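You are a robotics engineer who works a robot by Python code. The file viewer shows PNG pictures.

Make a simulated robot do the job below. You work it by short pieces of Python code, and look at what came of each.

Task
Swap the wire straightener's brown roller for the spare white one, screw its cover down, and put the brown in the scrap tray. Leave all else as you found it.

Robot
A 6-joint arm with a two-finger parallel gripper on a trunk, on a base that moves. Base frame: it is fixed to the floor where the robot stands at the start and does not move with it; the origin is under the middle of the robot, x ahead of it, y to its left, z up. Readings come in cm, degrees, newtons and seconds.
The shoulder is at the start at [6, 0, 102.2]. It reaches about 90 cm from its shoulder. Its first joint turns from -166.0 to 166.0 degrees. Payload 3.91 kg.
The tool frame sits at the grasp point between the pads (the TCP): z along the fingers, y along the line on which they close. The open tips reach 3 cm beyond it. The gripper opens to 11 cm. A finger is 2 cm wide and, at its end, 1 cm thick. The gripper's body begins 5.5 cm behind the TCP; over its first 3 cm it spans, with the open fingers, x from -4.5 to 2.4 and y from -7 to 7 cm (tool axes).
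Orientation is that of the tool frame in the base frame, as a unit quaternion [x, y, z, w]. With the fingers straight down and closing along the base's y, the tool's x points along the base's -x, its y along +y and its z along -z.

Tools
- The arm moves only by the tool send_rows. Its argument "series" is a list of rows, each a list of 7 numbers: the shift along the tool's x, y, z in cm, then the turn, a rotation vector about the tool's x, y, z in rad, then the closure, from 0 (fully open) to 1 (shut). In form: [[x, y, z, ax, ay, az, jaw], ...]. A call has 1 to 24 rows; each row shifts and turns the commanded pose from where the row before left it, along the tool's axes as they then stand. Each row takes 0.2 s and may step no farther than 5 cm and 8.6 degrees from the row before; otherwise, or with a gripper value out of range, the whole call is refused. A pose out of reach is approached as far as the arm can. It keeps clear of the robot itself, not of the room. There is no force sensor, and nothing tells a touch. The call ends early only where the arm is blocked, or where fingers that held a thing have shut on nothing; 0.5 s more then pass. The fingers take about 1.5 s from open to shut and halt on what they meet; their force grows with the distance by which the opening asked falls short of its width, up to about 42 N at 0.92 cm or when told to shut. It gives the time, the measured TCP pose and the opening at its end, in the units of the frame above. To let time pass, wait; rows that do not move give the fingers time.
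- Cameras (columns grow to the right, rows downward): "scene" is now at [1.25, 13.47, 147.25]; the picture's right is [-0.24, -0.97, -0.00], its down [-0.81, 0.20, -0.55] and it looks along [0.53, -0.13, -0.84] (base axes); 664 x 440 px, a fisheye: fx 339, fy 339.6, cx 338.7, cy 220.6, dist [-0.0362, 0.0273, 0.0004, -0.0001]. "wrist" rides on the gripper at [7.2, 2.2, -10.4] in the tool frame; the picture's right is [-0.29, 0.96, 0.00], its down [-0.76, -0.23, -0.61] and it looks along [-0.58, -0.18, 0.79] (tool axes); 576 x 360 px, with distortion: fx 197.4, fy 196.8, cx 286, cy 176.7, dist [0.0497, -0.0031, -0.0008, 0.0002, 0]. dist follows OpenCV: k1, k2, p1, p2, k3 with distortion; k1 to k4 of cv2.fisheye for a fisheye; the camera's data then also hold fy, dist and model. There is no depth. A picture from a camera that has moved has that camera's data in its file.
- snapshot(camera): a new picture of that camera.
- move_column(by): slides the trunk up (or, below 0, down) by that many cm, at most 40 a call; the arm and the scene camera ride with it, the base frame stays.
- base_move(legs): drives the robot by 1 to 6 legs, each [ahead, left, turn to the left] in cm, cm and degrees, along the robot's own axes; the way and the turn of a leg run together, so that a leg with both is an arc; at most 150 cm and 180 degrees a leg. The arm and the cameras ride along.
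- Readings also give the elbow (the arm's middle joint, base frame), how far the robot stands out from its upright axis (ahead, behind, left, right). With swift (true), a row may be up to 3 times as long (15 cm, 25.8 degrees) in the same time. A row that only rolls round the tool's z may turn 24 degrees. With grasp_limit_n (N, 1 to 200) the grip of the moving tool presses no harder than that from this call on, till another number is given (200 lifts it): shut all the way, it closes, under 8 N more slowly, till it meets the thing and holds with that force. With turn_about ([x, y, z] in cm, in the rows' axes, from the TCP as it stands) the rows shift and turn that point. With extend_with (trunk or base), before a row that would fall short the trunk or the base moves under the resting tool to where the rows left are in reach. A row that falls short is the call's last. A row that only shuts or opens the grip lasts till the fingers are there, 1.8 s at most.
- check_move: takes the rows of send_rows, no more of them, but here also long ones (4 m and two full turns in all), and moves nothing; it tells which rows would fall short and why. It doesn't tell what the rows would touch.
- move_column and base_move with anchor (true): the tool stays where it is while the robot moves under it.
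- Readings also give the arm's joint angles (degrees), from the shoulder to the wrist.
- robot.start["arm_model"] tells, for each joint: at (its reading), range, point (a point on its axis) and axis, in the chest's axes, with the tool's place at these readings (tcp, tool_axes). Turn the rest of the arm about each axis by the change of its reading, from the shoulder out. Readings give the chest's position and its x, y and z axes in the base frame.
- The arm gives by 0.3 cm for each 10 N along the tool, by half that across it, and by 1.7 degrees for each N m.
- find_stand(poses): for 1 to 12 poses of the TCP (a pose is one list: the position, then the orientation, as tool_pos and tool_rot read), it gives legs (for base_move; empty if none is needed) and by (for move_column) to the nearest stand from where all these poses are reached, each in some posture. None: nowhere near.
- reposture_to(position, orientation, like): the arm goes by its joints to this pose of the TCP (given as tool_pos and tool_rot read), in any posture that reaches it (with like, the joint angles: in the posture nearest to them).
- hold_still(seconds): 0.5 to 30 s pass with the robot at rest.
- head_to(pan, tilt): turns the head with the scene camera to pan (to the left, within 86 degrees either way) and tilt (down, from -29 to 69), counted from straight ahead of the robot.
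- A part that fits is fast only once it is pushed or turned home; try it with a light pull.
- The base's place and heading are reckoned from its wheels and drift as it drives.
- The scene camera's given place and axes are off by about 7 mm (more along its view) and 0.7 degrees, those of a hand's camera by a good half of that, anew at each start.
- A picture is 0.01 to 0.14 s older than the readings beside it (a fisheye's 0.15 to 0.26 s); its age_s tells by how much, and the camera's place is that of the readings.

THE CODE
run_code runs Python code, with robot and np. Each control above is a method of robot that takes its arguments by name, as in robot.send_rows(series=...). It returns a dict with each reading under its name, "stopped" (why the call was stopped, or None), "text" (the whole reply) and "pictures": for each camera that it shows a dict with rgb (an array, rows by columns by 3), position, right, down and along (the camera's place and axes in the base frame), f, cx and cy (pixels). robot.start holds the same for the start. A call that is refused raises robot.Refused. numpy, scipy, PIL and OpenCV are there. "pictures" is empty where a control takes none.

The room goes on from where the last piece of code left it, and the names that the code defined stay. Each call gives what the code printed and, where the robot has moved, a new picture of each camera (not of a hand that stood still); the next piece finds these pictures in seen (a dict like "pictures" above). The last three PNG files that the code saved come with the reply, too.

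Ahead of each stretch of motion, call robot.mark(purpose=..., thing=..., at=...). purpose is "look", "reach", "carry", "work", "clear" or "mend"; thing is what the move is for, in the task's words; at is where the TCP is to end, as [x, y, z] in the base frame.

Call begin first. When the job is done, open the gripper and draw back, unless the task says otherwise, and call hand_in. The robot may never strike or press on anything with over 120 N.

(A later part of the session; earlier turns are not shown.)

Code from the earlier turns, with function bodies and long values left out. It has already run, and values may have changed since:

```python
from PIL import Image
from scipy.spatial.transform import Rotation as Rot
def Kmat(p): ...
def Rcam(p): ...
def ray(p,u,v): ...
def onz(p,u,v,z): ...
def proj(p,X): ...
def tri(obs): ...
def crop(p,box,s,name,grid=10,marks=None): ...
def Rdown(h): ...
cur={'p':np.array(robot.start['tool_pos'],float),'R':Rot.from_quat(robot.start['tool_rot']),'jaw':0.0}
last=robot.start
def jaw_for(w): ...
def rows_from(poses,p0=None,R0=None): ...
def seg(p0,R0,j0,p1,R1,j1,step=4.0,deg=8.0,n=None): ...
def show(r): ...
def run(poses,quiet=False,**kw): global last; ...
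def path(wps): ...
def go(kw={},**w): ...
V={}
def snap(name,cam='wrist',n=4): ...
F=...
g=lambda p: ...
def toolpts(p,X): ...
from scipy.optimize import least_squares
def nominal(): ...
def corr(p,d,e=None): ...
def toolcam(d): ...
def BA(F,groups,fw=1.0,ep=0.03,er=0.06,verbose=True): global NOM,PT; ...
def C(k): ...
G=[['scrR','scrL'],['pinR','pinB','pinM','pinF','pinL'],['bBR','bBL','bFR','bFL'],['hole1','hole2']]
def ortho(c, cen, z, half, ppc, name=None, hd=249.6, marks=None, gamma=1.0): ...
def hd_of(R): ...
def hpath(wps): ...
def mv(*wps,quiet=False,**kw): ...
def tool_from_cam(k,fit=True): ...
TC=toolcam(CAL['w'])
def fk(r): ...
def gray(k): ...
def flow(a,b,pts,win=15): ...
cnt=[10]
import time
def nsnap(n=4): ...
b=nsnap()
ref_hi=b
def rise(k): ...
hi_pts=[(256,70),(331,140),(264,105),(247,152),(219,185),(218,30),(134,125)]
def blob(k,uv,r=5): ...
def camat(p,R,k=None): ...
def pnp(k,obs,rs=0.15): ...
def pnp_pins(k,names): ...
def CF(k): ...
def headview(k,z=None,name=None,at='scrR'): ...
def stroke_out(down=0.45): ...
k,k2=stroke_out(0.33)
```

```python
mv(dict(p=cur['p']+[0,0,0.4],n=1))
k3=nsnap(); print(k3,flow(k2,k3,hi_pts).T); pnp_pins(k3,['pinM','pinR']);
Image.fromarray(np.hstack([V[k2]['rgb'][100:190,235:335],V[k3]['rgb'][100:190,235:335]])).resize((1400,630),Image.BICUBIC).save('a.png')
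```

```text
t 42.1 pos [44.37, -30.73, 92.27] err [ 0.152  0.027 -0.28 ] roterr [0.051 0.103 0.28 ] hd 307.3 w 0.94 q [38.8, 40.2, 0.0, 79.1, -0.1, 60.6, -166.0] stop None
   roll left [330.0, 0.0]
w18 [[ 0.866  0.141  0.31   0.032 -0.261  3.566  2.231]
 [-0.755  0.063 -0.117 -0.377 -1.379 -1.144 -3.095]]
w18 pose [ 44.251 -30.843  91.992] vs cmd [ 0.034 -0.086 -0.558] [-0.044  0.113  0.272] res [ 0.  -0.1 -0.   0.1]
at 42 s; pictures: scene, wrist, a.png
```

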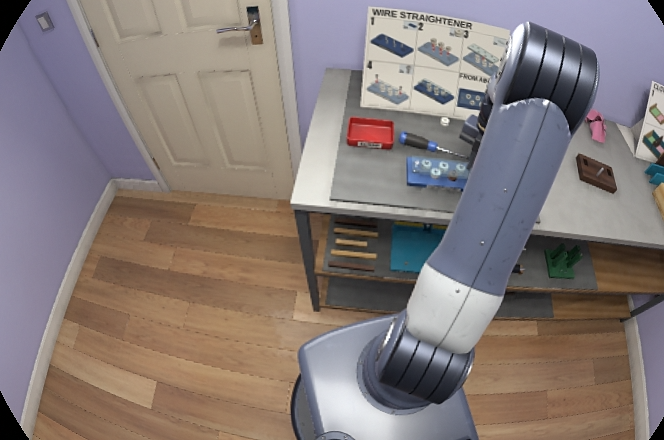

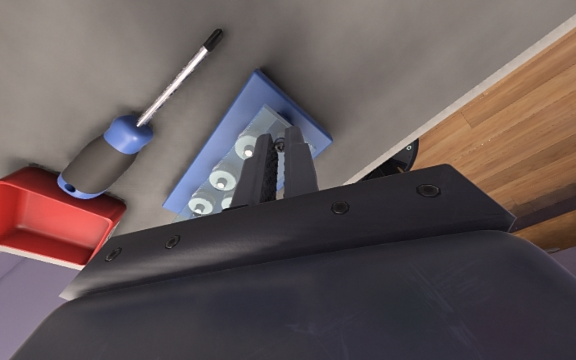

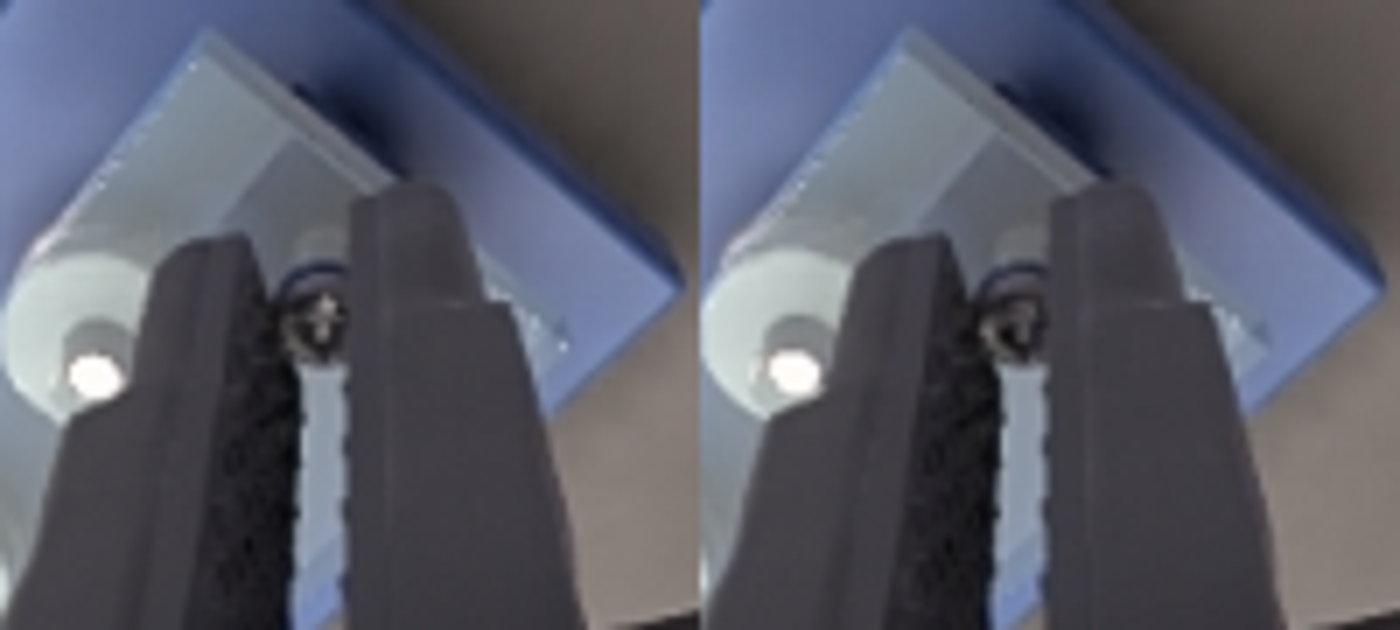

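```python
mv(dict(p=cur['p']+[0,0,-0.4],n=1),quiet=True)
k,k2=stroke_out(0.3)
Image.fromarray(np.hstack([headview(k) for k in ['w5','w10','w14','w16',k]])).save('c.png')
```

```text
t 46.5 pos [44.28, -30.7, 92.02] err [0.062 0.057 0.17 ] roterr [-0.077  0.244  0.168] hd 342.2 w 2.24 q [38.7, 40.5, 0.0, 79.2, -0.3, 60.3, 159.3] stop None
   roll left [10.0, -330.0]
w19 pose [ 44.299 -30.677  91.935] vs cmd [0.082 0.079 0.085] [-0.158  0.244 -0.151] res [-0.  -0.5 -0.1  0.2 -0.2 -0.3  0.3  0.6]
t 50.3 pos [44.24, -30.75, 92.07] err [ 0.022  0.007 -0.18 ] roterr [0.102 0.205 0.126] hd 307.1 w 0.97 q [38.9, 40.4, 0.0, 79.3, 0.0, 60.5, -166.2] stop None
   roll left [330.0, 0.0]
w20 [[-0.522 -0.097 -0.425  0.516  0.738 -0.128  1.385]
 [-0.724 -1.712 -1.487 -0.648 -0.697  0.613  0.689]]
w20 pose [ 44.234 -30.697  91.846] vs cmd [ 0.016  0.059 -0.404] [0.09  0.176 0.156] res [-0.2 -0.3  0.2  0.2]
at 50 s; pictures: scene, wrist, a.png, c.png
```

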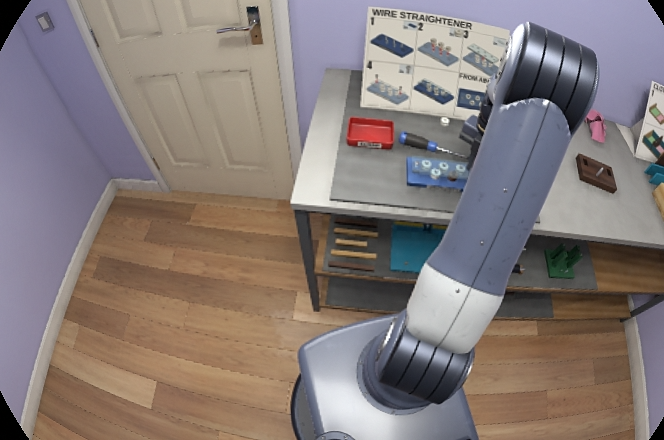

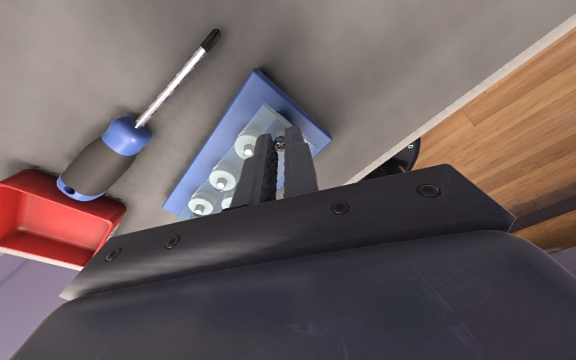

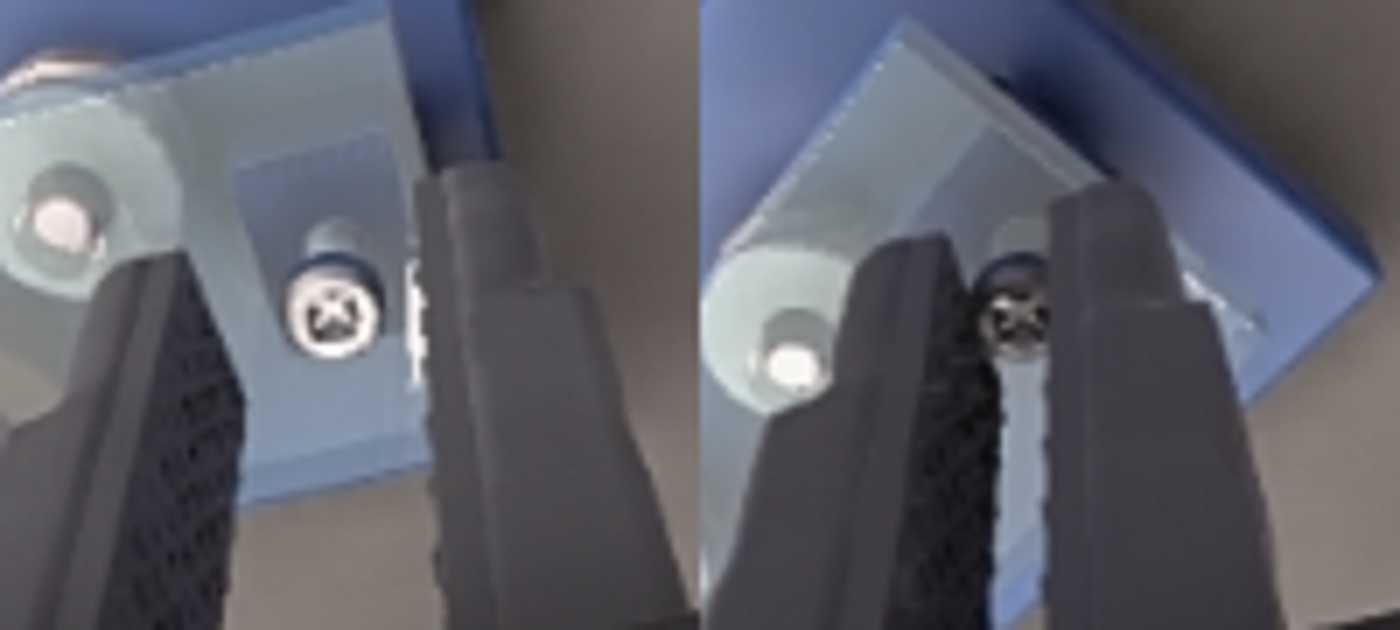

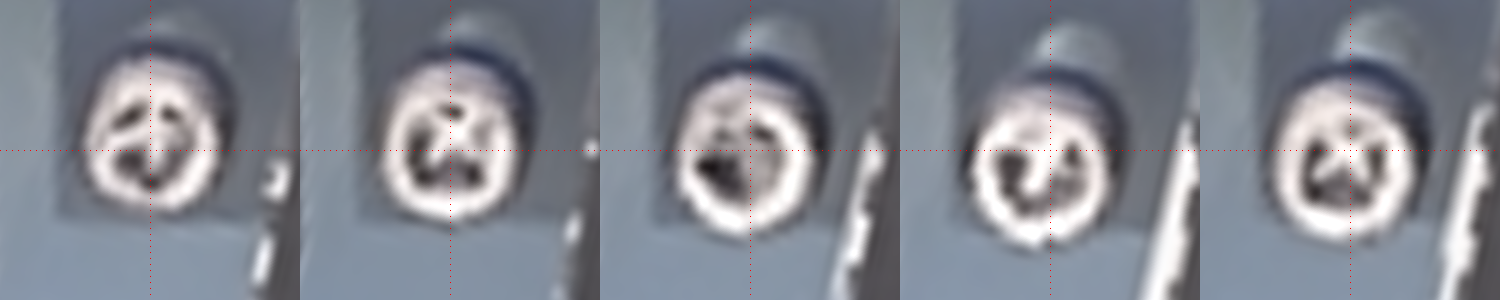

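```python
mv(dict(p=cur['p']+[0,0,-0.3],n=1),dict(jaw=jaw_for(2.2)),dict(h=-18))
k=nsnap(); pnp_pins(k,['pinL','pinM','pinF','pinR'])
Image.fromarray(np.hstack([headview(k) for k in ['w10','w14','w16','w19',k]])).save('c.png')
Image.fromarray(np.hstack([V[k]['rgb'][112:160,262:300] for k in ['w5','w10','w14','w16','w19',k]])).resize((38*6*7,48*7),Image.BICUBIC).save('a.png')
```

```text
t 54.2 pos [44.26, -30.86, 91.9] err [ 0.042 -0.103 -0.05 ] roterr [ 0.095 -0.131 -0.058] hd 341.9 w 2.25 q [39.0, 40.4, 0.0, 79.4, 0.3, 60.1, 159.0] stop None
   roll left [10.0, -330.0]
w21 pose [ 44.195 -30.67   91.89 ] vs cmd [-0.023  0.087 -0.06 ] [ 0.108 -0.165 -0.22 ] res [-0.  -0.4 -0.1  0.1 -0.1 -0.1  0.1  0.3]
at 54 s; pictures: scene, wrist, c.png, a.png
```

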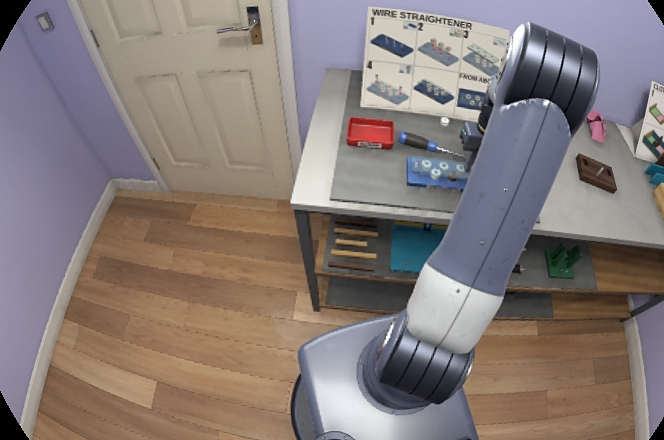

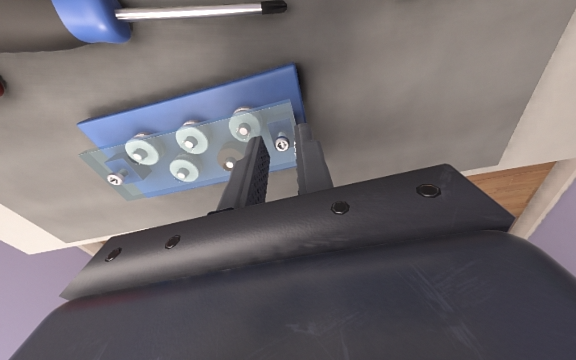

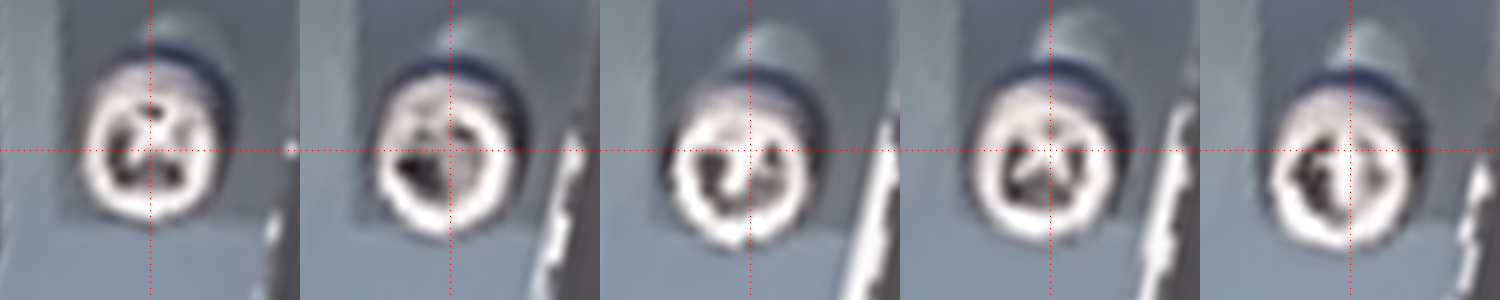

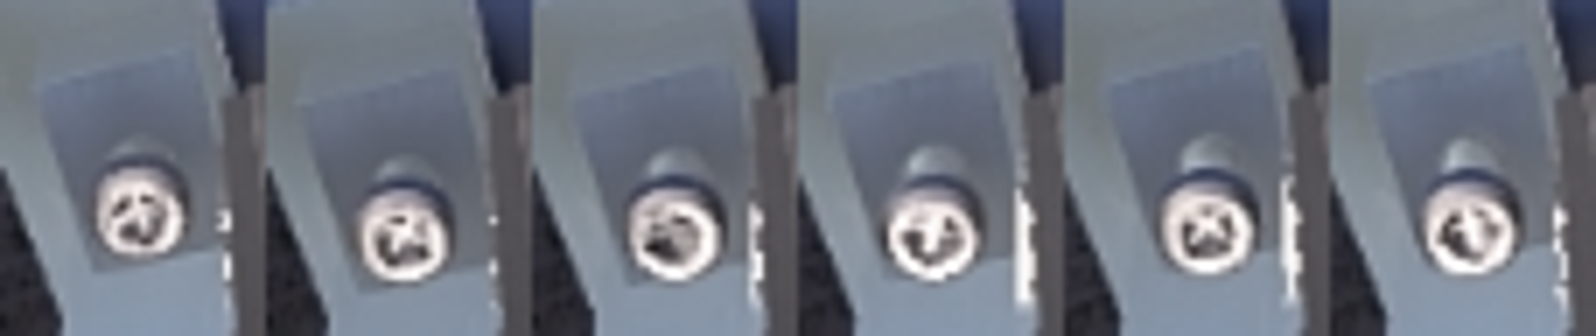

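```python
from scipy.ndimage import map_coordinates
def headrise(k,at='scrR'):
    # head's far rim against the post's near edge, in the rectified view
    c=CF(k); ppc=100; im=ortho(c,PT[at],89.0,(0.6,2.5),ppc).astype(float)
    red=im[...,0]; ys=2.5-(np.arange(im.shape[0])+.5)/ppc
    col=red[240:300].mean(0); w=np.clip(col-150,0,None); cx=int((w*np.arange(len(w))).sum()/max(w.sum(),1e-6))
    pr=red[:,max(cx-12,0):cx+12].mean(1); g=np.gradient(pr); m=(ys<-.25)&(ys>-1.5); i=np.argmin(np.where(m,g,0)); sl=slice(i-8,i+9); e1=(ys[sl]*np.clip(-g[sl],0,None)**2).sum()/(np.clip(-g[sl],0,None)**2).sum()
    pr=(im[...,1]-im[...,2]*.5)[:,30:110].mean(1); g=np.gradient(pr); m=(ys>1.2)&(ys<2.1); i=np.argmin(np.where(m,g,0)); sl=slice(i-8,i+9); e2=(ys[sl]*np.clip(-g[sl],0,None)**2).sum()/(np.clip(-g[sl],0,None)**2).sum()
    return round(e1,3),round(e2,3),round((e2-e1-2.02)*1.8,3)
for q in ['w5','w10','w14','w16','w19','w21']: print(q,headrise(q))
def turn_out():
    mv(dict(jaw=1.0),dict(p=cur['p']+[0,0,0.12],h=-10),dict(h=307),dict(p=cur['p']+[0,0,0.42],n=1),quiet=True)
    k2=nsnap(); p,R=pnp_pins(k2,['pinM','pinR']); d=np.array([last['tool_pos'][2],fk(last)[0][2],tool_from_cam(k2,False)[0][2]])-cur['p'][2]
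    print('  hi',k2,d,d.mean().round(2),'w',last['grip_width'],'cover flow',flow(ref_hi,k2,hi_pts[:4])[:,1].mean()); return k2,d.mean()
def wind_back(down=0.32,at='scrR',pins=['pinL','pinM','pinF','pinR']):
    mv(dict(p=cur['p']+[0,0,-down],n=1),dict(jaw=jaw_for(2.2)),dict(h=-18),quiet=True)
    k=nsnap(); pnp_pins(k,pins); print('  lo',k,headrise(k,at)); return k
strokes=5
for i in range(3):
    k2,d=turn_out(); strokes+=1
    if d>-0.1: break
    k=wind_back()
print(strokes)
Image.fromarray(np.hstack([V[k]['rgb'][100:190,235:335],V[k2]['rgb'][100:190,235:335]])).resize((1400,630),Image.BICUBIC).save('a.png')
```

```text
w5 (np.float64(-0.38), np.float64(1.645), np.float64(0.01))
w10 (np.float64(-0.443), np.float64(1.656), np.float64(0.143))
w14 (np.float64(-0.51), np.float64(1.603), np.float64(0.168))
w16 (np.float64(-0.607), np.float64(1.579), np.float64(0.3))
w19 (np.float64(-0.566), np.float64(1.663), np.float64(0.377))
w21 (np.float64(-0.638), np.float64(1.627), np.float64(0.44))
w22 pose [ 44.26  -30.726  92.282] vs cmd [ 0.042  0.031 -0.088] [-0.073 -0.217  0.133] res [-0.4 -0.5  0.3  0.4]
  hi w22 [0.06  0.099 0.112] 0.09 w 0.99 cover flow -2.5907211
6
at 58 s; pictures: scene, wrist, a.png
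```

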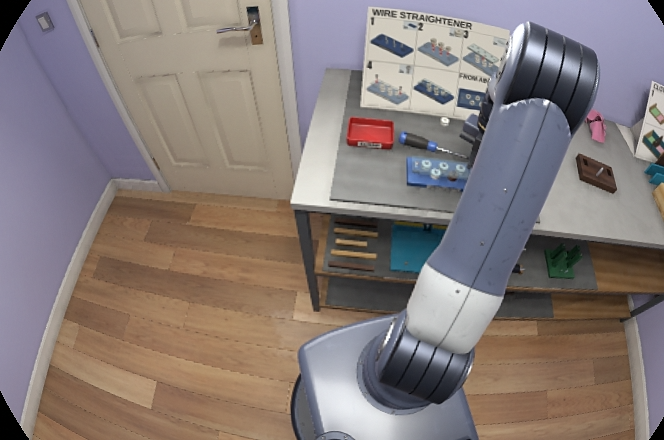

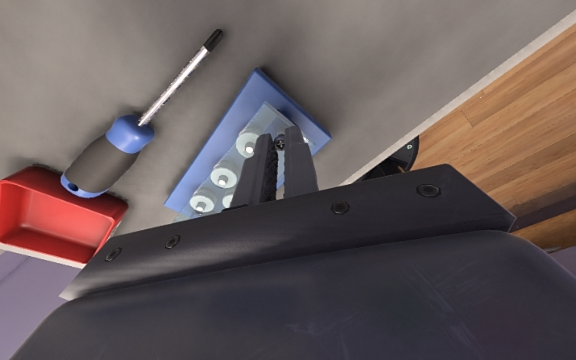

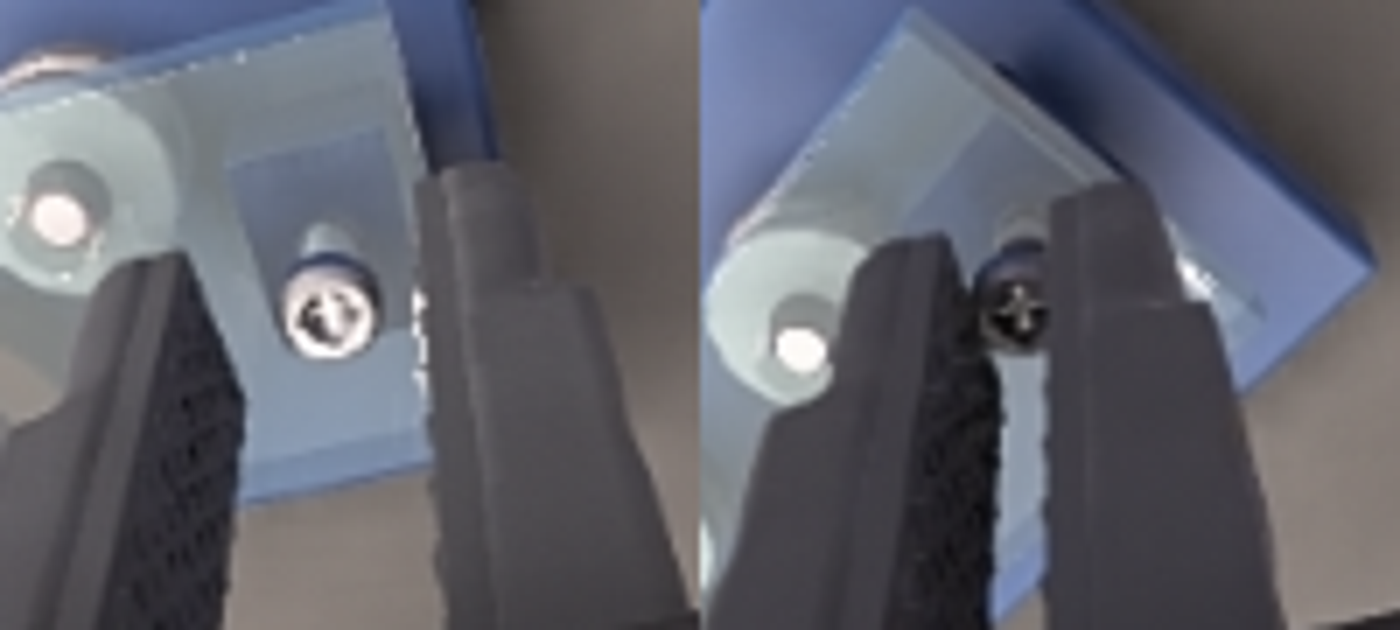

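```python
robot.mark(purpose='carry',thing="right cover screw (to the wooden block)",at=[45.7,-45.9,90.2])
mv(dict(p=cur['p']+[0,0,0.7],n=2))
k3=nsnap(); print(k3,flow(k2,k3,hi_pts).T); pnp_pins(k3,['pinM','pinR']);
Image.fromarray(np.hstack([V[k2]['rgb'][100:190,235:335],V[k3]['rgb'][100:190,235:335]])).resize((1400,630),Image.BICUBIC).save('a.png')
crop(V['w7'],(400,0,570,70),8,'b.png',marks=proj(C('w7'),[PT['hole1'],PT['hole2']]))
```

```text
t 59.2 pos [44.29, -30.68, 93.08] err [0.072 0.077 0.01 ] roterr [ 0.103 -0.051  0.126] hd 307.1 w 0.98 q [38.8, 39.4, 0.0, 78.8, 0.0, 61.7, -166.0] stop None
   roll left [330.0, 0.0]
w23 [[ 1.415 -0.997  0.924  1.356  1.749  2.769  4.802]
 [-1.986 -3.257 -3.048 -3.666 -4.853 -0.748 -3.734]]
w23 pose [ 44.235 -30.68   92.927] vs cmd [ 0.018  0.077 -0.143] [ 0.024 -0.076  0.124] res [-0.1 -0.2  0.1  0.2]
at 59 s; pictures: scene, wrist, a.png, b.png
```

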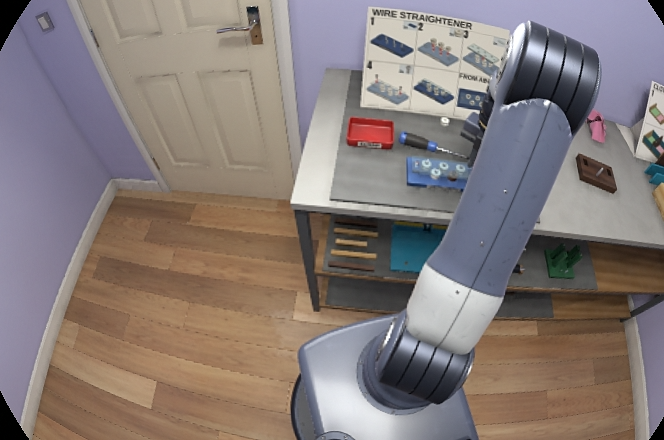

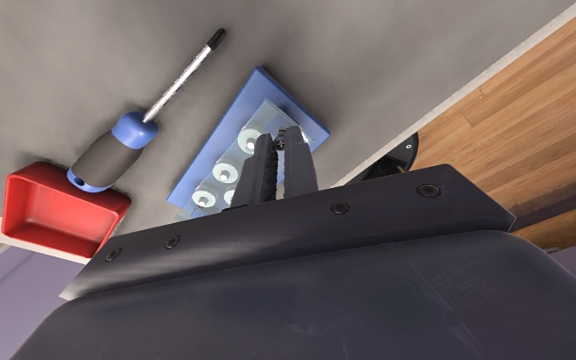

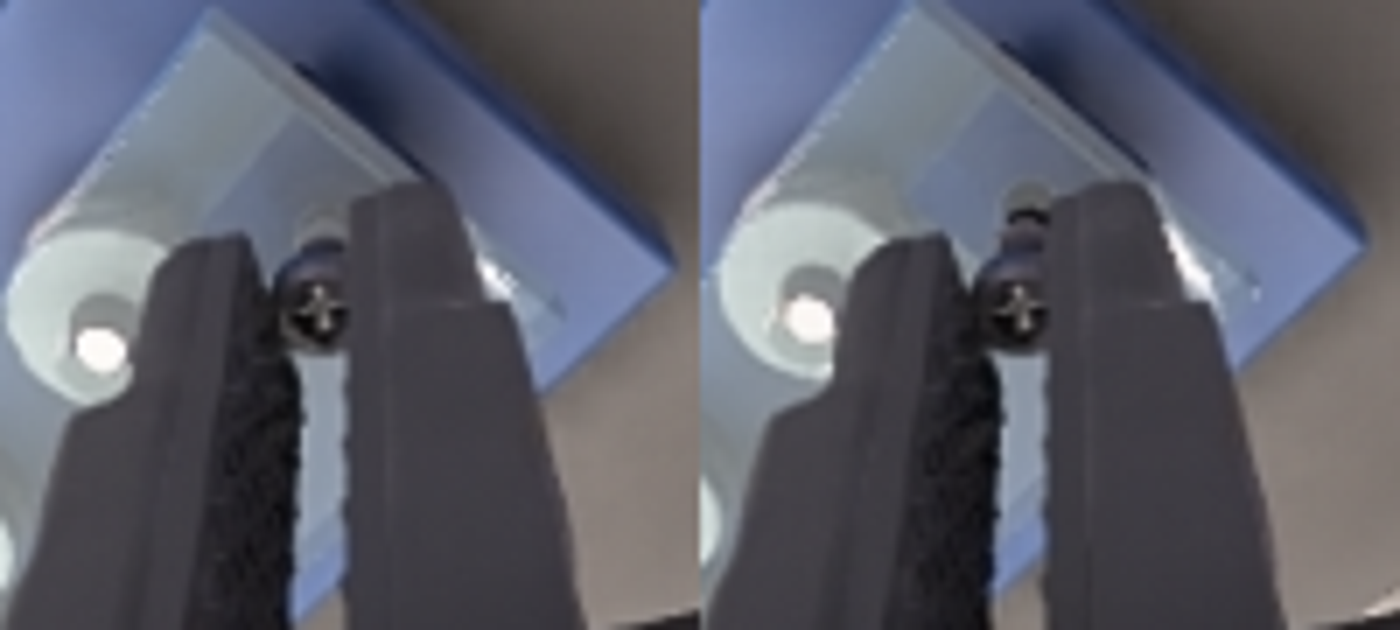

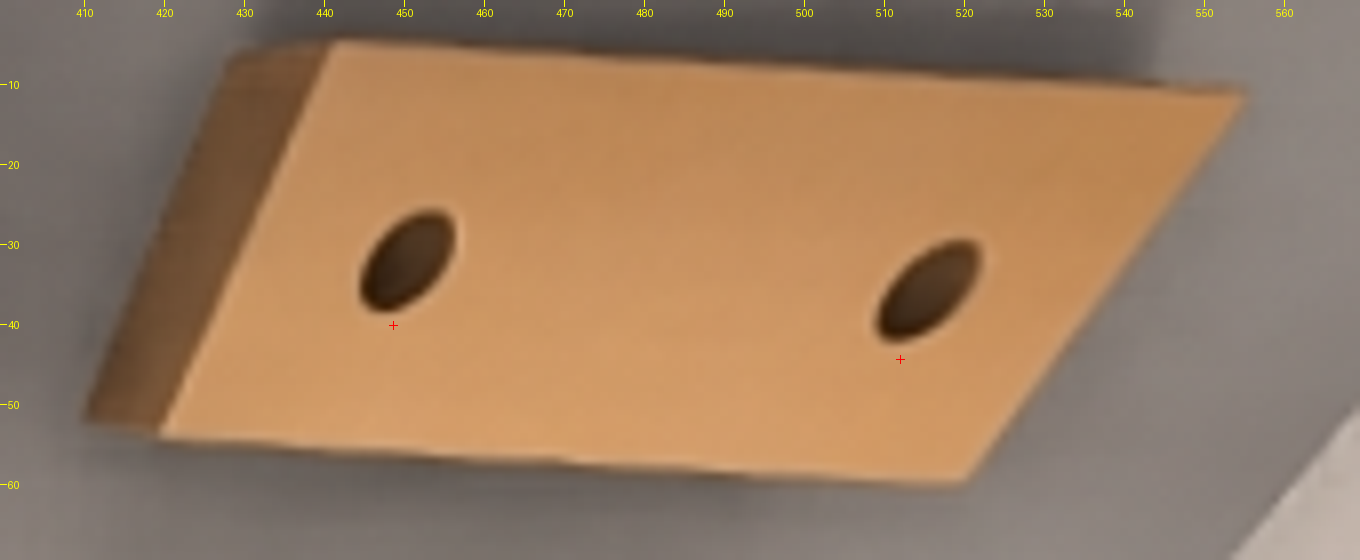

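```python
c=C('w7')
for n,uv in dict(pinL=(108.3,108.3),pinM=(179.8,115.6),pinF=(156.5,144.8),pinR=(245.2,121.2),pinB=(217.2,149.4)).items():
    b=blob('w7',uv); print(n,uv,np.round(b,1)); F[n].append(('w7',*uv))
F['hole1'].append(('w7',450.3,32.0));F['hole2'].append(('w7',515.5,35.6))
F['scrR'].append(('w7',280.3,144.8,.7)); F['bBR'].append(('w7',313.8,75.0,.7))
F.update(kFL=[('w7',419.0,54.3,.5),('w1',176.3,103.7,.6)],kBL=[('w7',441,4.3,.5),('w1',172,119,.6)],kBR=[('w7',555.8,10.8,.5),('w1',116,99,.6)],kFR=[('w7',519.8,60,.5),('w1',114.8,81.3,.6)])
G[3]+=['kFL','kBL','kBR','kFR']
BA(F,G,ep=.08,er=.15)
c=C('w7')
for z in [84.6,84.8,85.0,85.2]: print(z,proj(c,[[*PT['kFL'][:2],z],[*PT['kBL'][:2],z]]).ravel())
ortho(c,(PT['hole1']+PT['hole2'])/2,PT['hole1'][2],(5,2.5),100,'a.png');
```

```text
pinL (108.3, 108.3) [108.  108.6]
pinM (179.8, 115.6) [179.5 115.6]
pinF (156.5, 144.8) [156.4 145.3]
pinR (245.2, 121.2) [245.  121.5]
pinB (217.2, 149.4) [217.5 149.8]
w [ 0.37   0.254  1.017  0.092  0.144 -0.003] [0.044 0.057 0.079 0.178 0.157 0.188]
s [ 0.394 -0.14   0.77  -0.489  0.215  0.127]
s0 rms 0.33 e [ 0.002 -0.006 -0.002  0.     0.022 -0.01 ] []
w0 rms 0.10 e [ 0.007 -0.011 -0.005 -0.037 -0.004 -0.044] []
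w1 rms 0.58 e [ 0.008  0.01  -0.005  0.038 -0.045  0.034] [('kFL', [-3.7, -0.1])]
w2 rms 0.22 e [ 0.049  0.036  0.047 -0.048  0.041 -0.026] []
w3 rms 0.10 e [-0.039  0.037  0.084 -0.025 -0.004  0.127] []
w4 rms 0.37 e [-0.057 -0.06  -0.068 -0.018 -0.024  0.159] [('cBR', [-1.1, 0.2])]
w7 rms 0.25 e [ 0.028 -0.008 -0.047 -0.05  -0.004 -0.34 ] []
fing [-0.  -0.6 -0.1  0.8 -0.3 -0.1  0.8  1.2 -1.4 -0.   0.8 -1. ]
scrR [ 44.219 -30.746  88.939] [0.047 0.047 0.115]
scrL [ 49.098 -17.624  88.933] [0.07  0.085 0.115]
pinR [ 46.28  -28.741  88.237] [0.046 0.045 0.113]
pinB [ 44.759 -25.815  88.242] [0.047 0.047 0.113]
pinM [ 47.806 -24.619  88.246] [0.051 0.051 0.113]
pinF [ 46.268 -21.683  88.241] [0.054 0.058 0.113]
pinL [ 49.339 -20.518  88.256] [0.061 0.067 0.113]
bBR [ 47.422 -34.006  86.16 ] [0.055 0.06  0.133]
bBL [ 53.612 -17.241  86.163] [0.087 0.098 0.133]
tip [ 50.115 -35.254  85.47 ] [0.084 0.087 0.201]
white [ 65.439 -34.088  86.213] [0.349 0.136 0.32 ]
mat [46.478  3.911 84.77 ] [0.182 0.241 0.231]
hole1 [ 47.351 -42.646  85.956] [0.08  0.112 0.157]
hole2 [ 45.978 -46.433  85.958] [0.091 0.14  0.157]
bFR [ 39.682 -31.115  86.162] [0.063 0.067 0.133]
bFL [ 45.815 -14.372  86.161] [0.086 0.115 0.133]
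tab [47.993 12.861 84.038] [0.221 0.334 0.269]
cBL [ 51.797 -17.448  88.594] [0.081 0.106 0.124]
cBR [ 46.129 -32.726  88.592] [0.054 0.057 0.124]
cFR [ 41.475 -30.901  88.594] [0.061 0.07  0.125]
kFL [ 46.684 -40.952  85.96 ] [0.077 0.105 0.158]
kBL [ 48.932 -41.794  85.957] [0.082 0.108 0.158]
kBR [ 46.636 -48.07   85.956] [0.1   0.156 0.158]
kFR [ 44.397 -47.235  85.96 ] [0.096 0.149 0.158]
84.6 [408.411  51.977 427.573   6.161]
84.8 [409.8    52.27  429.386   5.909]
85.0 [411.221  52.568 431.247   5.65 ]
85.2 [412.676  52.873 433.157   5.383]
at 59 s; pictures: a.png
```

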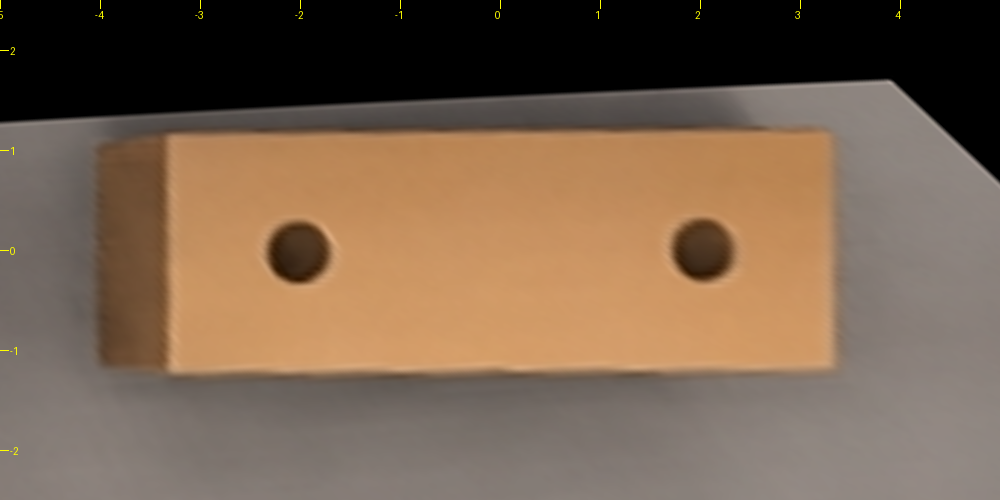

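```python
k=nsnap(16); V[k]['fit']=V['w23']['fit']
crop(g(V[k]),(262,118,300,156),24,'a.png',grid=5,marks=proj(TC,[[0,0,z] for z in (2.6,3,3.5,4,4.5,5,5.5)]))
print(proj(TC,[[0,0,z] for z in (2.6,3,3.5,4,4.5,5,5.5)]))
print(proj(CF(k),[[*PT['scrR'][:2],z] for z in (88.6,88.0)]))
```

```text
[[281.074 145.353]
 [281.165 142.695]
 [281.273 139.531]
 [281.376 136.531]
 [281.473 133.683]
 [281.566 130.974]
 [281.653 128.395]]
[[282.003 133.982]
 [282.109 130.704]]
at 59 s; pictures: a.png
```

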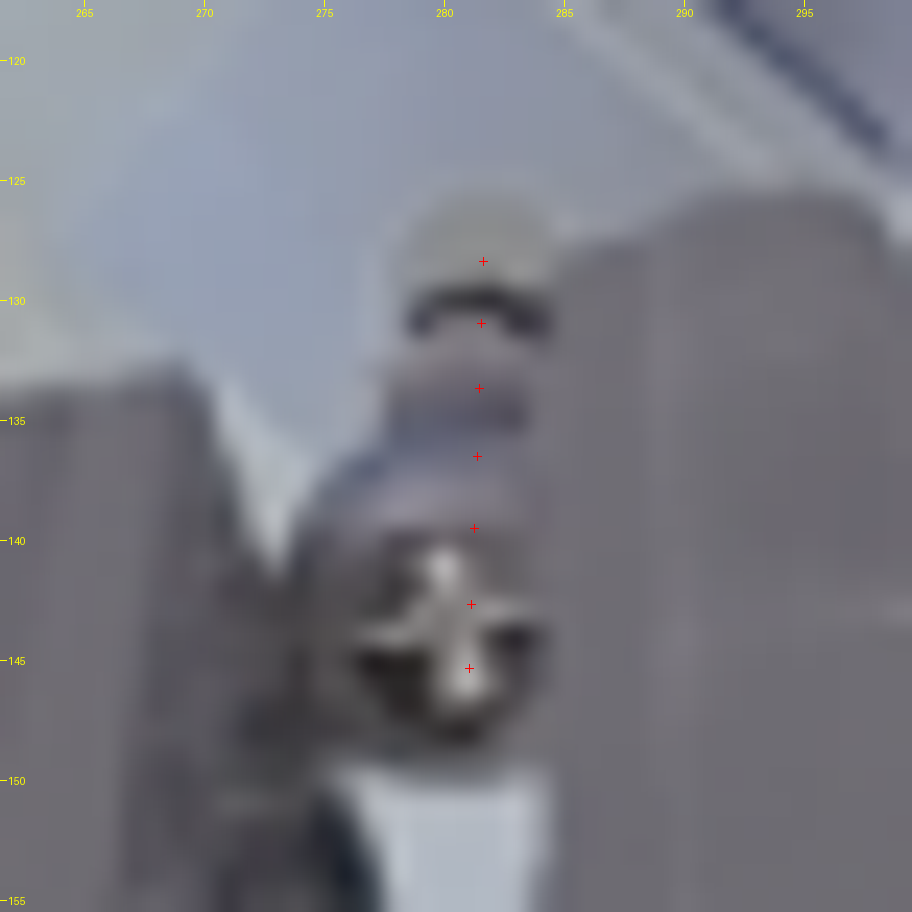

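```python
robot.mark(purpose='carry',thing="right cover screw (left loose in the cover's hole)",at=list(map(float,cur['p']+[0,0,-0.95])))
mv(dict(p=cur['p']+[0,0,-0.95],n=3))
k1=nsnap(); pnp_pins(k1,['pinM','pinR']);
Image.fromarray(g(dict(rgb=np.hstack([V['w22']['rgb'][100:190,235:335],V[k1]['rgb'][100:190,235:335]]))).astype(np.uint8)).resize((1400,630),Image.BICUBIC).save('a.png')
```

```text
t 60.1 pos [44.13, -30.74, 92.14] err [-0.088  0.017  0.02 ] roterr [ 0.103 -0.051  0.126] hd 307.1 w 0.98 q [38.9, 40.2, 0.0, 79.3, 0.0, 60.5, -166.0] stop None
   roll left [330.0, 0.0]
w25 pose [ 44.208 -30.613  91.963] vs cmd [-0.01   0.144 -0.157] [ 0.066 -0.074  0.091] res [-0.3 -0.4  0.2  0.3]
at 60 s; pictures: scene, wrist, a.png
```

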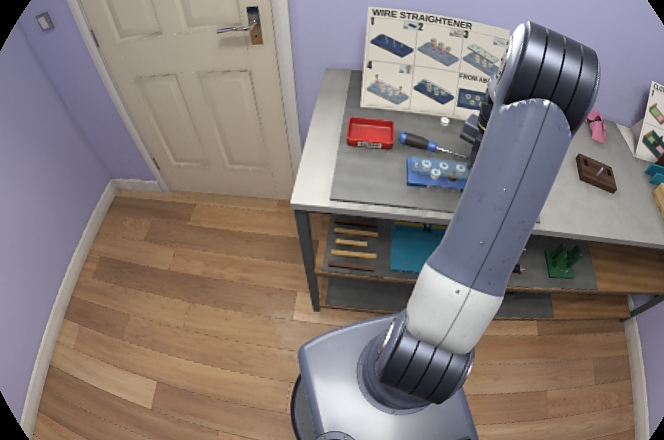

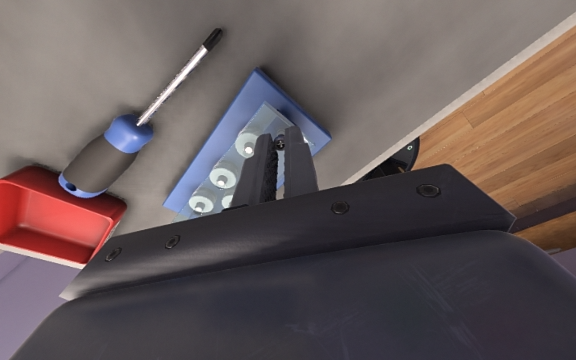

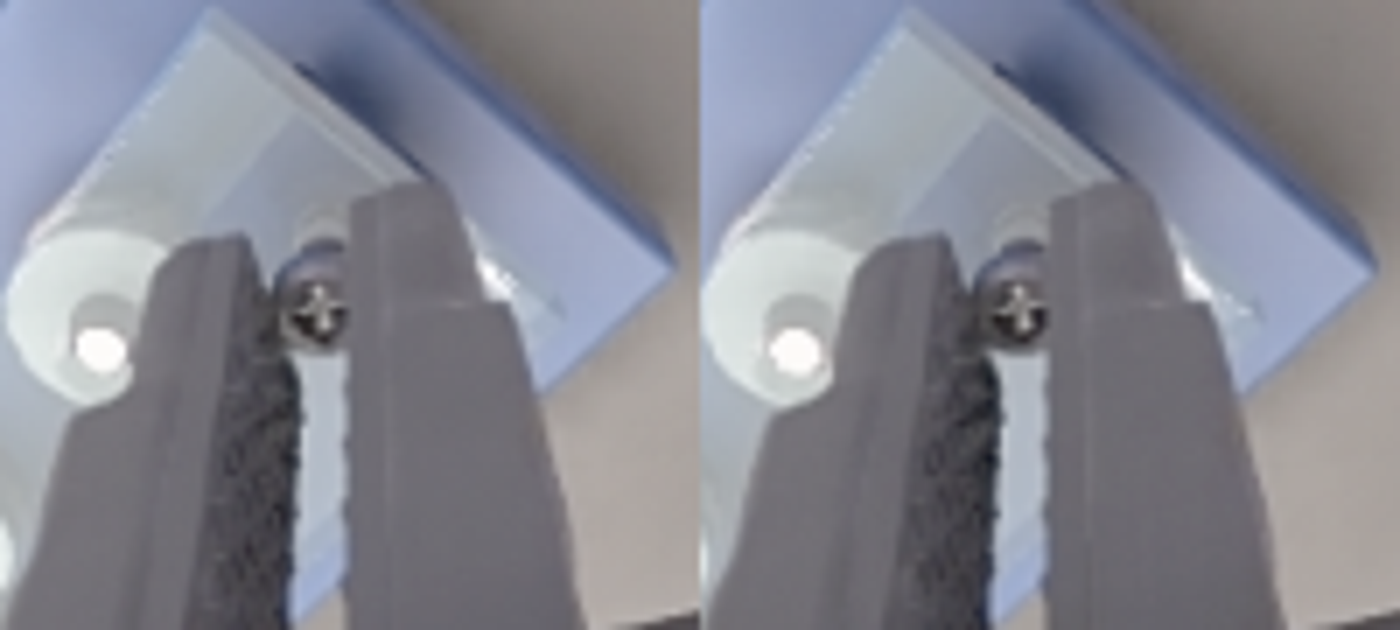

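```python
robot.mark(purpose='clear',thing="right cover screw",at=[float(cur['p'][0]),float(cur['p'][1]),93.6])
mv(dict(jaw=jaw_for(2.4)),dict(p=[cur['p'][0],cur['p'][1],93.6],n=2))
k1=nsnap()
sL=PT['scrL']
robot.mark(purpose='reach',thing="left cover screw",at=[float(sL[0]),float(sL[1]),91.6])
mv(dict(p=[sL[0],sL[1],92.9],h=-8,deg=23),swift=True)
k=nsnap(); pnp_pins(k,['pinM','pinR','pinB']);
Image.fromarray(np.hstack([V[k1]['rgb'][100:190,235:335],V[k]['rgb'][100:190,235:335]])).resize((1400,630),Image.BICUBIC).save('a.png')
crop(V[k],(240,30,540,200),5,'b.png',marks=proj(CF(k),list(PT.values())))
```

```text
t 61.4 pos [44.14, -30.88, 93.62] err [-0.078 -0.123  0.02 ] roterr [ 0.103 -0.051  0.126] hd 307.1 w 2.42 q [38.9, 38.9, 0.0, 78.4, 0.0, 62.6, -166.1] stop None
   roll left [330.0, 0.0]
t 64.7 pos [48.93, -17.52, 92.98] err [-0.168  0.104  0.08 ] roterr [-0.221  0.13   0.09 ] hd 352.1 w 2.42 q [22.2, 36.1, 0.0, 84.8, -0.2, 59.1, 165.9] stop None
   roll left [0.0, -330.0]
w27 pose [ 49.097 -17.592  92.824] vs cmd [-0.001  0.032 -0.076] [-0.181  0.147  0.068] res [ 0.   0.2  0.  -0.1 -0.1 -0.2]
at 65 s; pictures: scene, wrist, a.png, b.png
```

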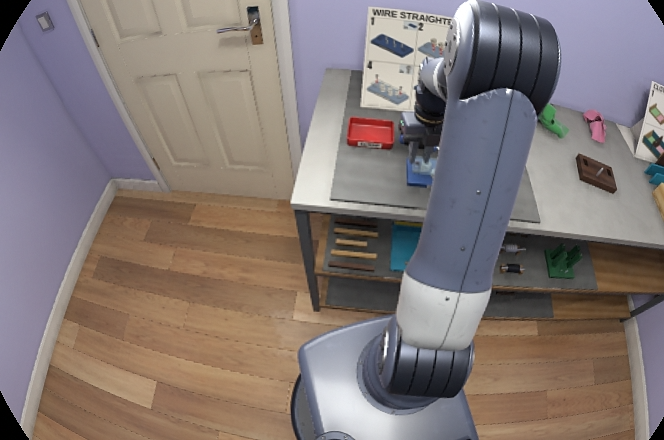

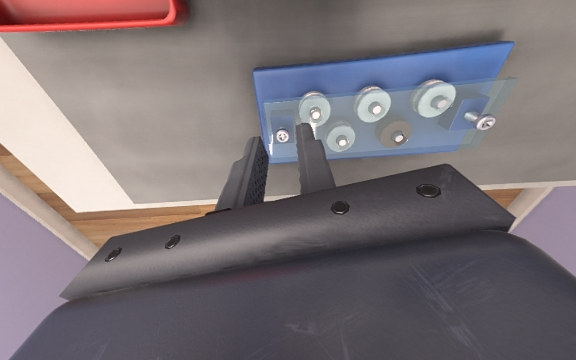

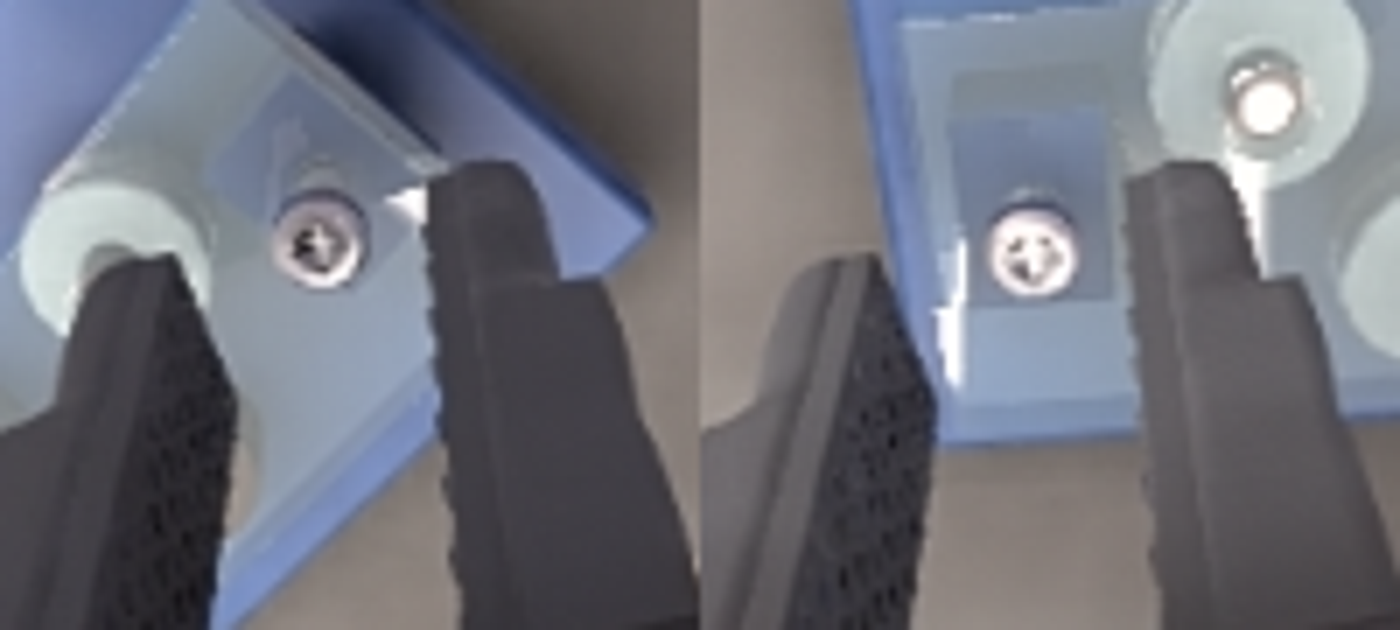

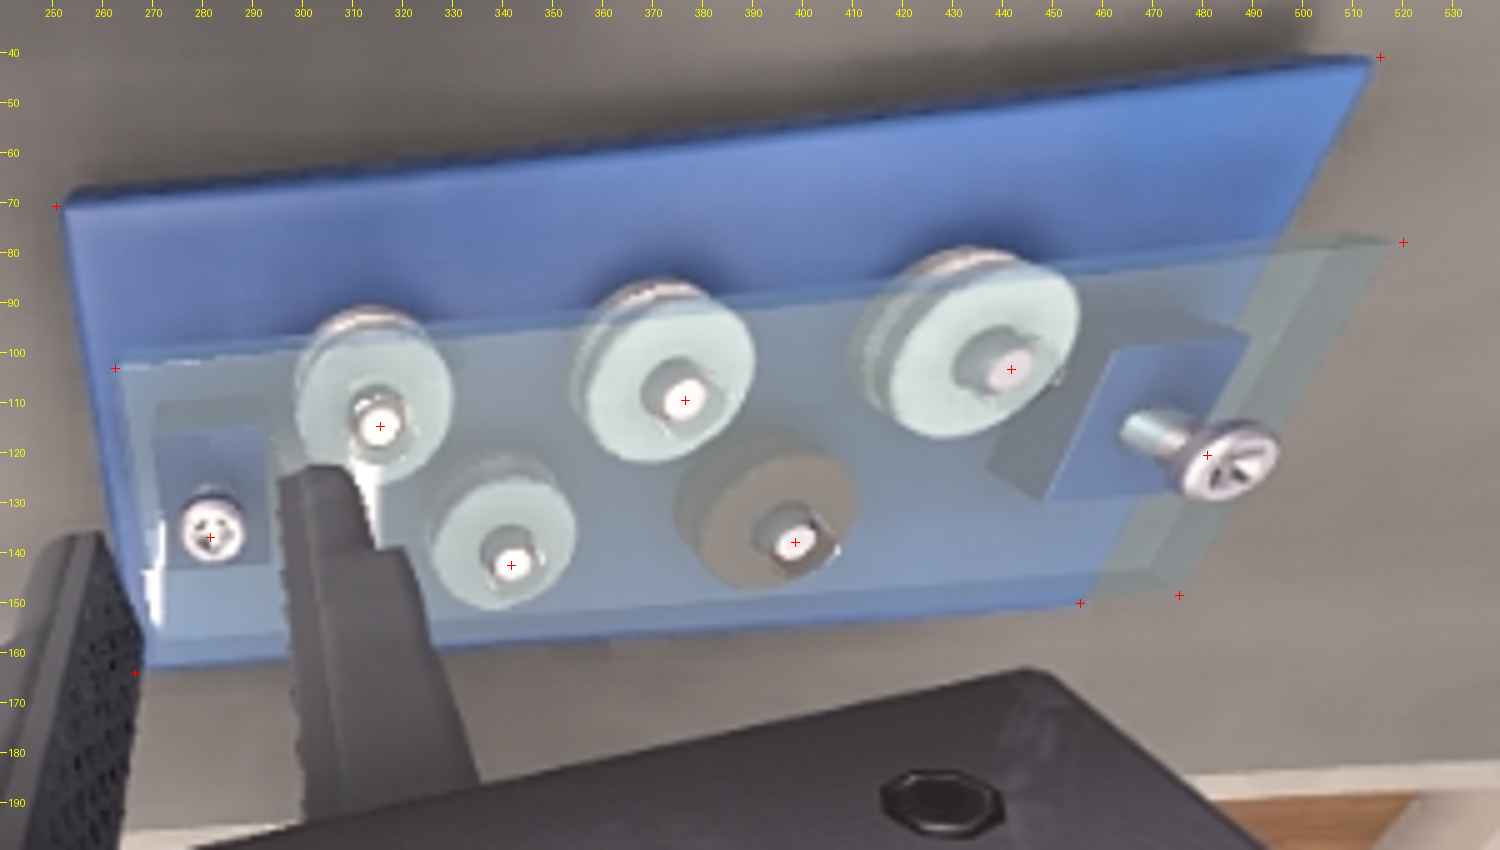

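```python
LP=['pinM','pinR','pinB','pinF']
mv(dict(p=[sL[0]+.02,sL[1]-.05,91.66],n=2,jaw=jaw_for(2.2)))
kL0=nsnap(8); pnp_pins(kL0,LP); print(headrise(kL0,'scrL'))
robot.mark(purpose='work',thing="left cover screw (unscrew)",at=list(map(float,cur['p'])))
mv(dict(jaw=1.0),dict(h=12,n=3),dict(p=cur['p']+[0,0,0.06],h=20),dict(h=322))
mv(dict(jaw=jaw_for(2.2)),dict(h=-8))
kL=[kL0,nsnap()]; pnp_pins(kL[-1],LP); print(headrise(kL[-1],'scrL'))
Image.fromarray(np.hstack([headview(k,at='scrL') for k in ['w27']+kL])).save('c.png')
```

```text
t 65.4 pos [49.09, -17.64, 91.71] err [-0.028  0.034  0.05 ] roterr [-0.229  0.016  0.09 ] hd 352.1 w 2.13 q [22.2, 37.4, 0.0, 85.1, -0.2, 57.5, 165.8] stop None
   roll left [0.0, -330.0]
w28 pose [ 49.101 -17.594  91.698] vs cmd [-0.017  0.08   0.038] [-0.192  0.043  0.061] res [ 0.3  0.  -0.   0.1 -0.1 -0.1 -0.2 -0. ]
(np.float64(-0.411), np.float64(1.63), np.float64(0.038))
t 69.9 pos [48.98, -17.76, 91.86] err [-0.138 -0.086  0.14 ] roterr [ 0.108 -0.037  0.442] hd 322.4 w 0.97 q [22.4, 37.3, 0.0, 85.0, 0.1, 57.7, -164.9] stop None
   roll left [330.0, 0.0]
t 73.8 pos [49.18, -17.61, 91.82] err [0.062 0.064 0.1  ] roterr [ 0.     0.    -0.147] hd 351.9 w 2.26 q [22.3, 37.4, 0.0, 85.0, 0.1, 57.6, 165.8] stop None
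   roll left [0.0, -330.0]
w29 pose [ 49.122 -17.641  91.696] vs cmd [ 0.004  0.033 -0.024] [ 0.066  0.015 -0.062] res [ 0.4  0.1 -0.1 -0.2 -0.1 -0.1 -0.2  0.2]
(np.float64(-0.449), np.float64(1.657), np.float64(0.155))
at 74 s; pictures: scene, wrist, c.png
```

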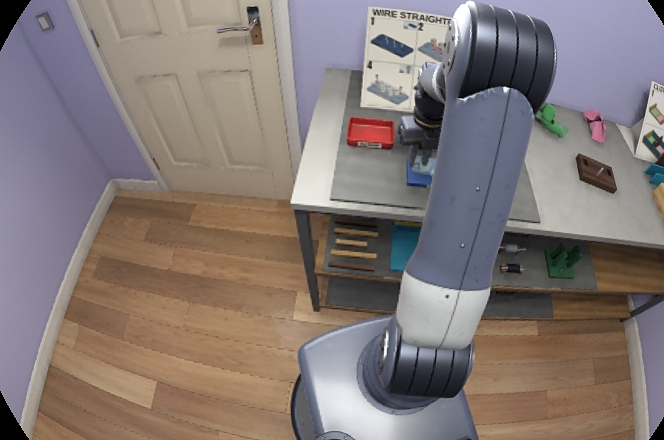

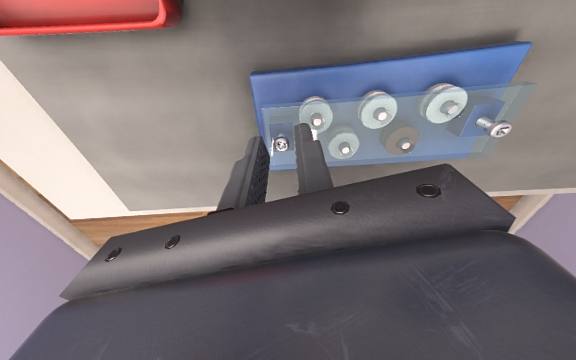

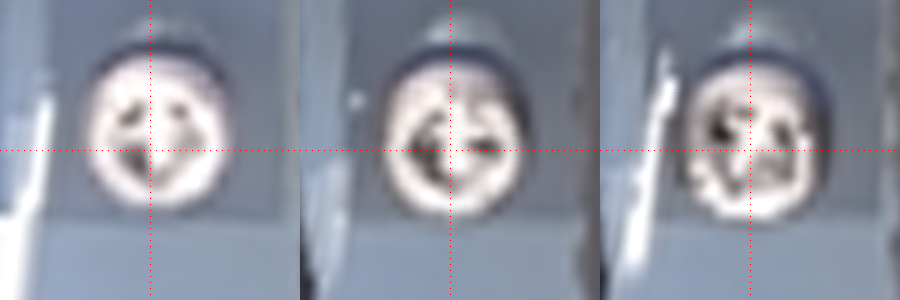

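```python
for i in range(5):
    mv(dict(jaw=1.0),dict(p=cur['p']+[0,0,0.05],h=0),dict(h=322),quiet=(i<4))
    assert not last['stopped'] and last['grip_width']>.8
    if i==4: break
    mv(dict(jaw=jaw_for(2.2)),dict(h=-8),quiet=True)
    kL.append(nsnap()); pnp_pins(kL[-1],LP); print(headrise(kL[-1],'scrL'))
a=nsnap()
mv(dict(p=cur['p']+[0,0,0.45],n=1))
b=nsnap()
Image.fromarray(np.hstack([headview(k,at='scrL') for k in kL])).save('c.png')
Image.fromarray(np.hstack([V[a]['rgb'][100:190,235:335],V[b]['rgb'][100:190,235:335]])).resize((1400,630),Image.BICUBIC).save('a.png')
names=['bBL','cBL','pinL','pinM','pinR','pinB']
print(flow(a,b,proj(C(a),[PT[n] for n in names])).T)
```

```text
w30 pose [ 49.227 -17.684  91.734] vs cmd [ 0.109 -0.01  -0.036] [0.183 0.169 0.255] res [ 0.3  0.3 -0.1 -0.3  0.  -0.2 -0.2  0.3]
(np.float64(-0.507), np.float64(1.694), np.float64(0.326))
w31 pose [ 49.136 -17.59   91.836] vs cmd [0.018 0.084 0.016] [0.18  0.123 0.04 ] res [ 0.4  0.1 -0.1 -0.2 -0.1 -0.2 -0.1  0.3]
(np.float64(-0.546), np.float64(1.661), np.float64(0.336))
w32 pose [ 49.142 -17.657  91.774] vs cmd [ 0.024  0.017 -0.096] [ 0.05  -0.249 -0.144] res [ 0.3  0.2 -0.2 -0.2  0.1 -0.2 -0.2  0.3]
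(np.float64(-0.604), np.float64(1.668), np.float64(0.453))
w33 pose [ 49.161 -17.629  91.944] vs cmd [0.043 0.045 0.024] [0.112 0.057 0.124] res [ 0.4  0.2 -0.2 -0.2  0.  -0.2 -0.2  0.2]
(np.float64(-0.644), np.float64(1.658), np.float64(0.508))
t 109.3 pos [48.95, -17.63, 92.07] err [-0.168  0.044  0.1  ] roterr [-0.037 -0.108  0.55 ] hd 322.6 w 0.94 q [22.3, 37.0, 0.0, 85.1, 0.0, 57.7, -164.7] stop None
   roll left [330.0, 0.0]
t 109.8 pos [48.97, -17.73, 92.53] err [-0.148 -0.056  0.11 ] roterr [-0.037 -0.108  0.188] hd 322.2 w 0.94 q [22.3, 36.6, 0.0, 84.9, 0.0, 58.4, -164.6] stop None
   roll left [330.0, 0.0]
[[ 0.888 -0.046 -0.476 -2.059 -5.005 -3.334]
 [-2.476 -1.966 -1.257 -1.22   1.21  -1.327]]
at 110 s; pictures: scene, wrist, c.png, a.png
```

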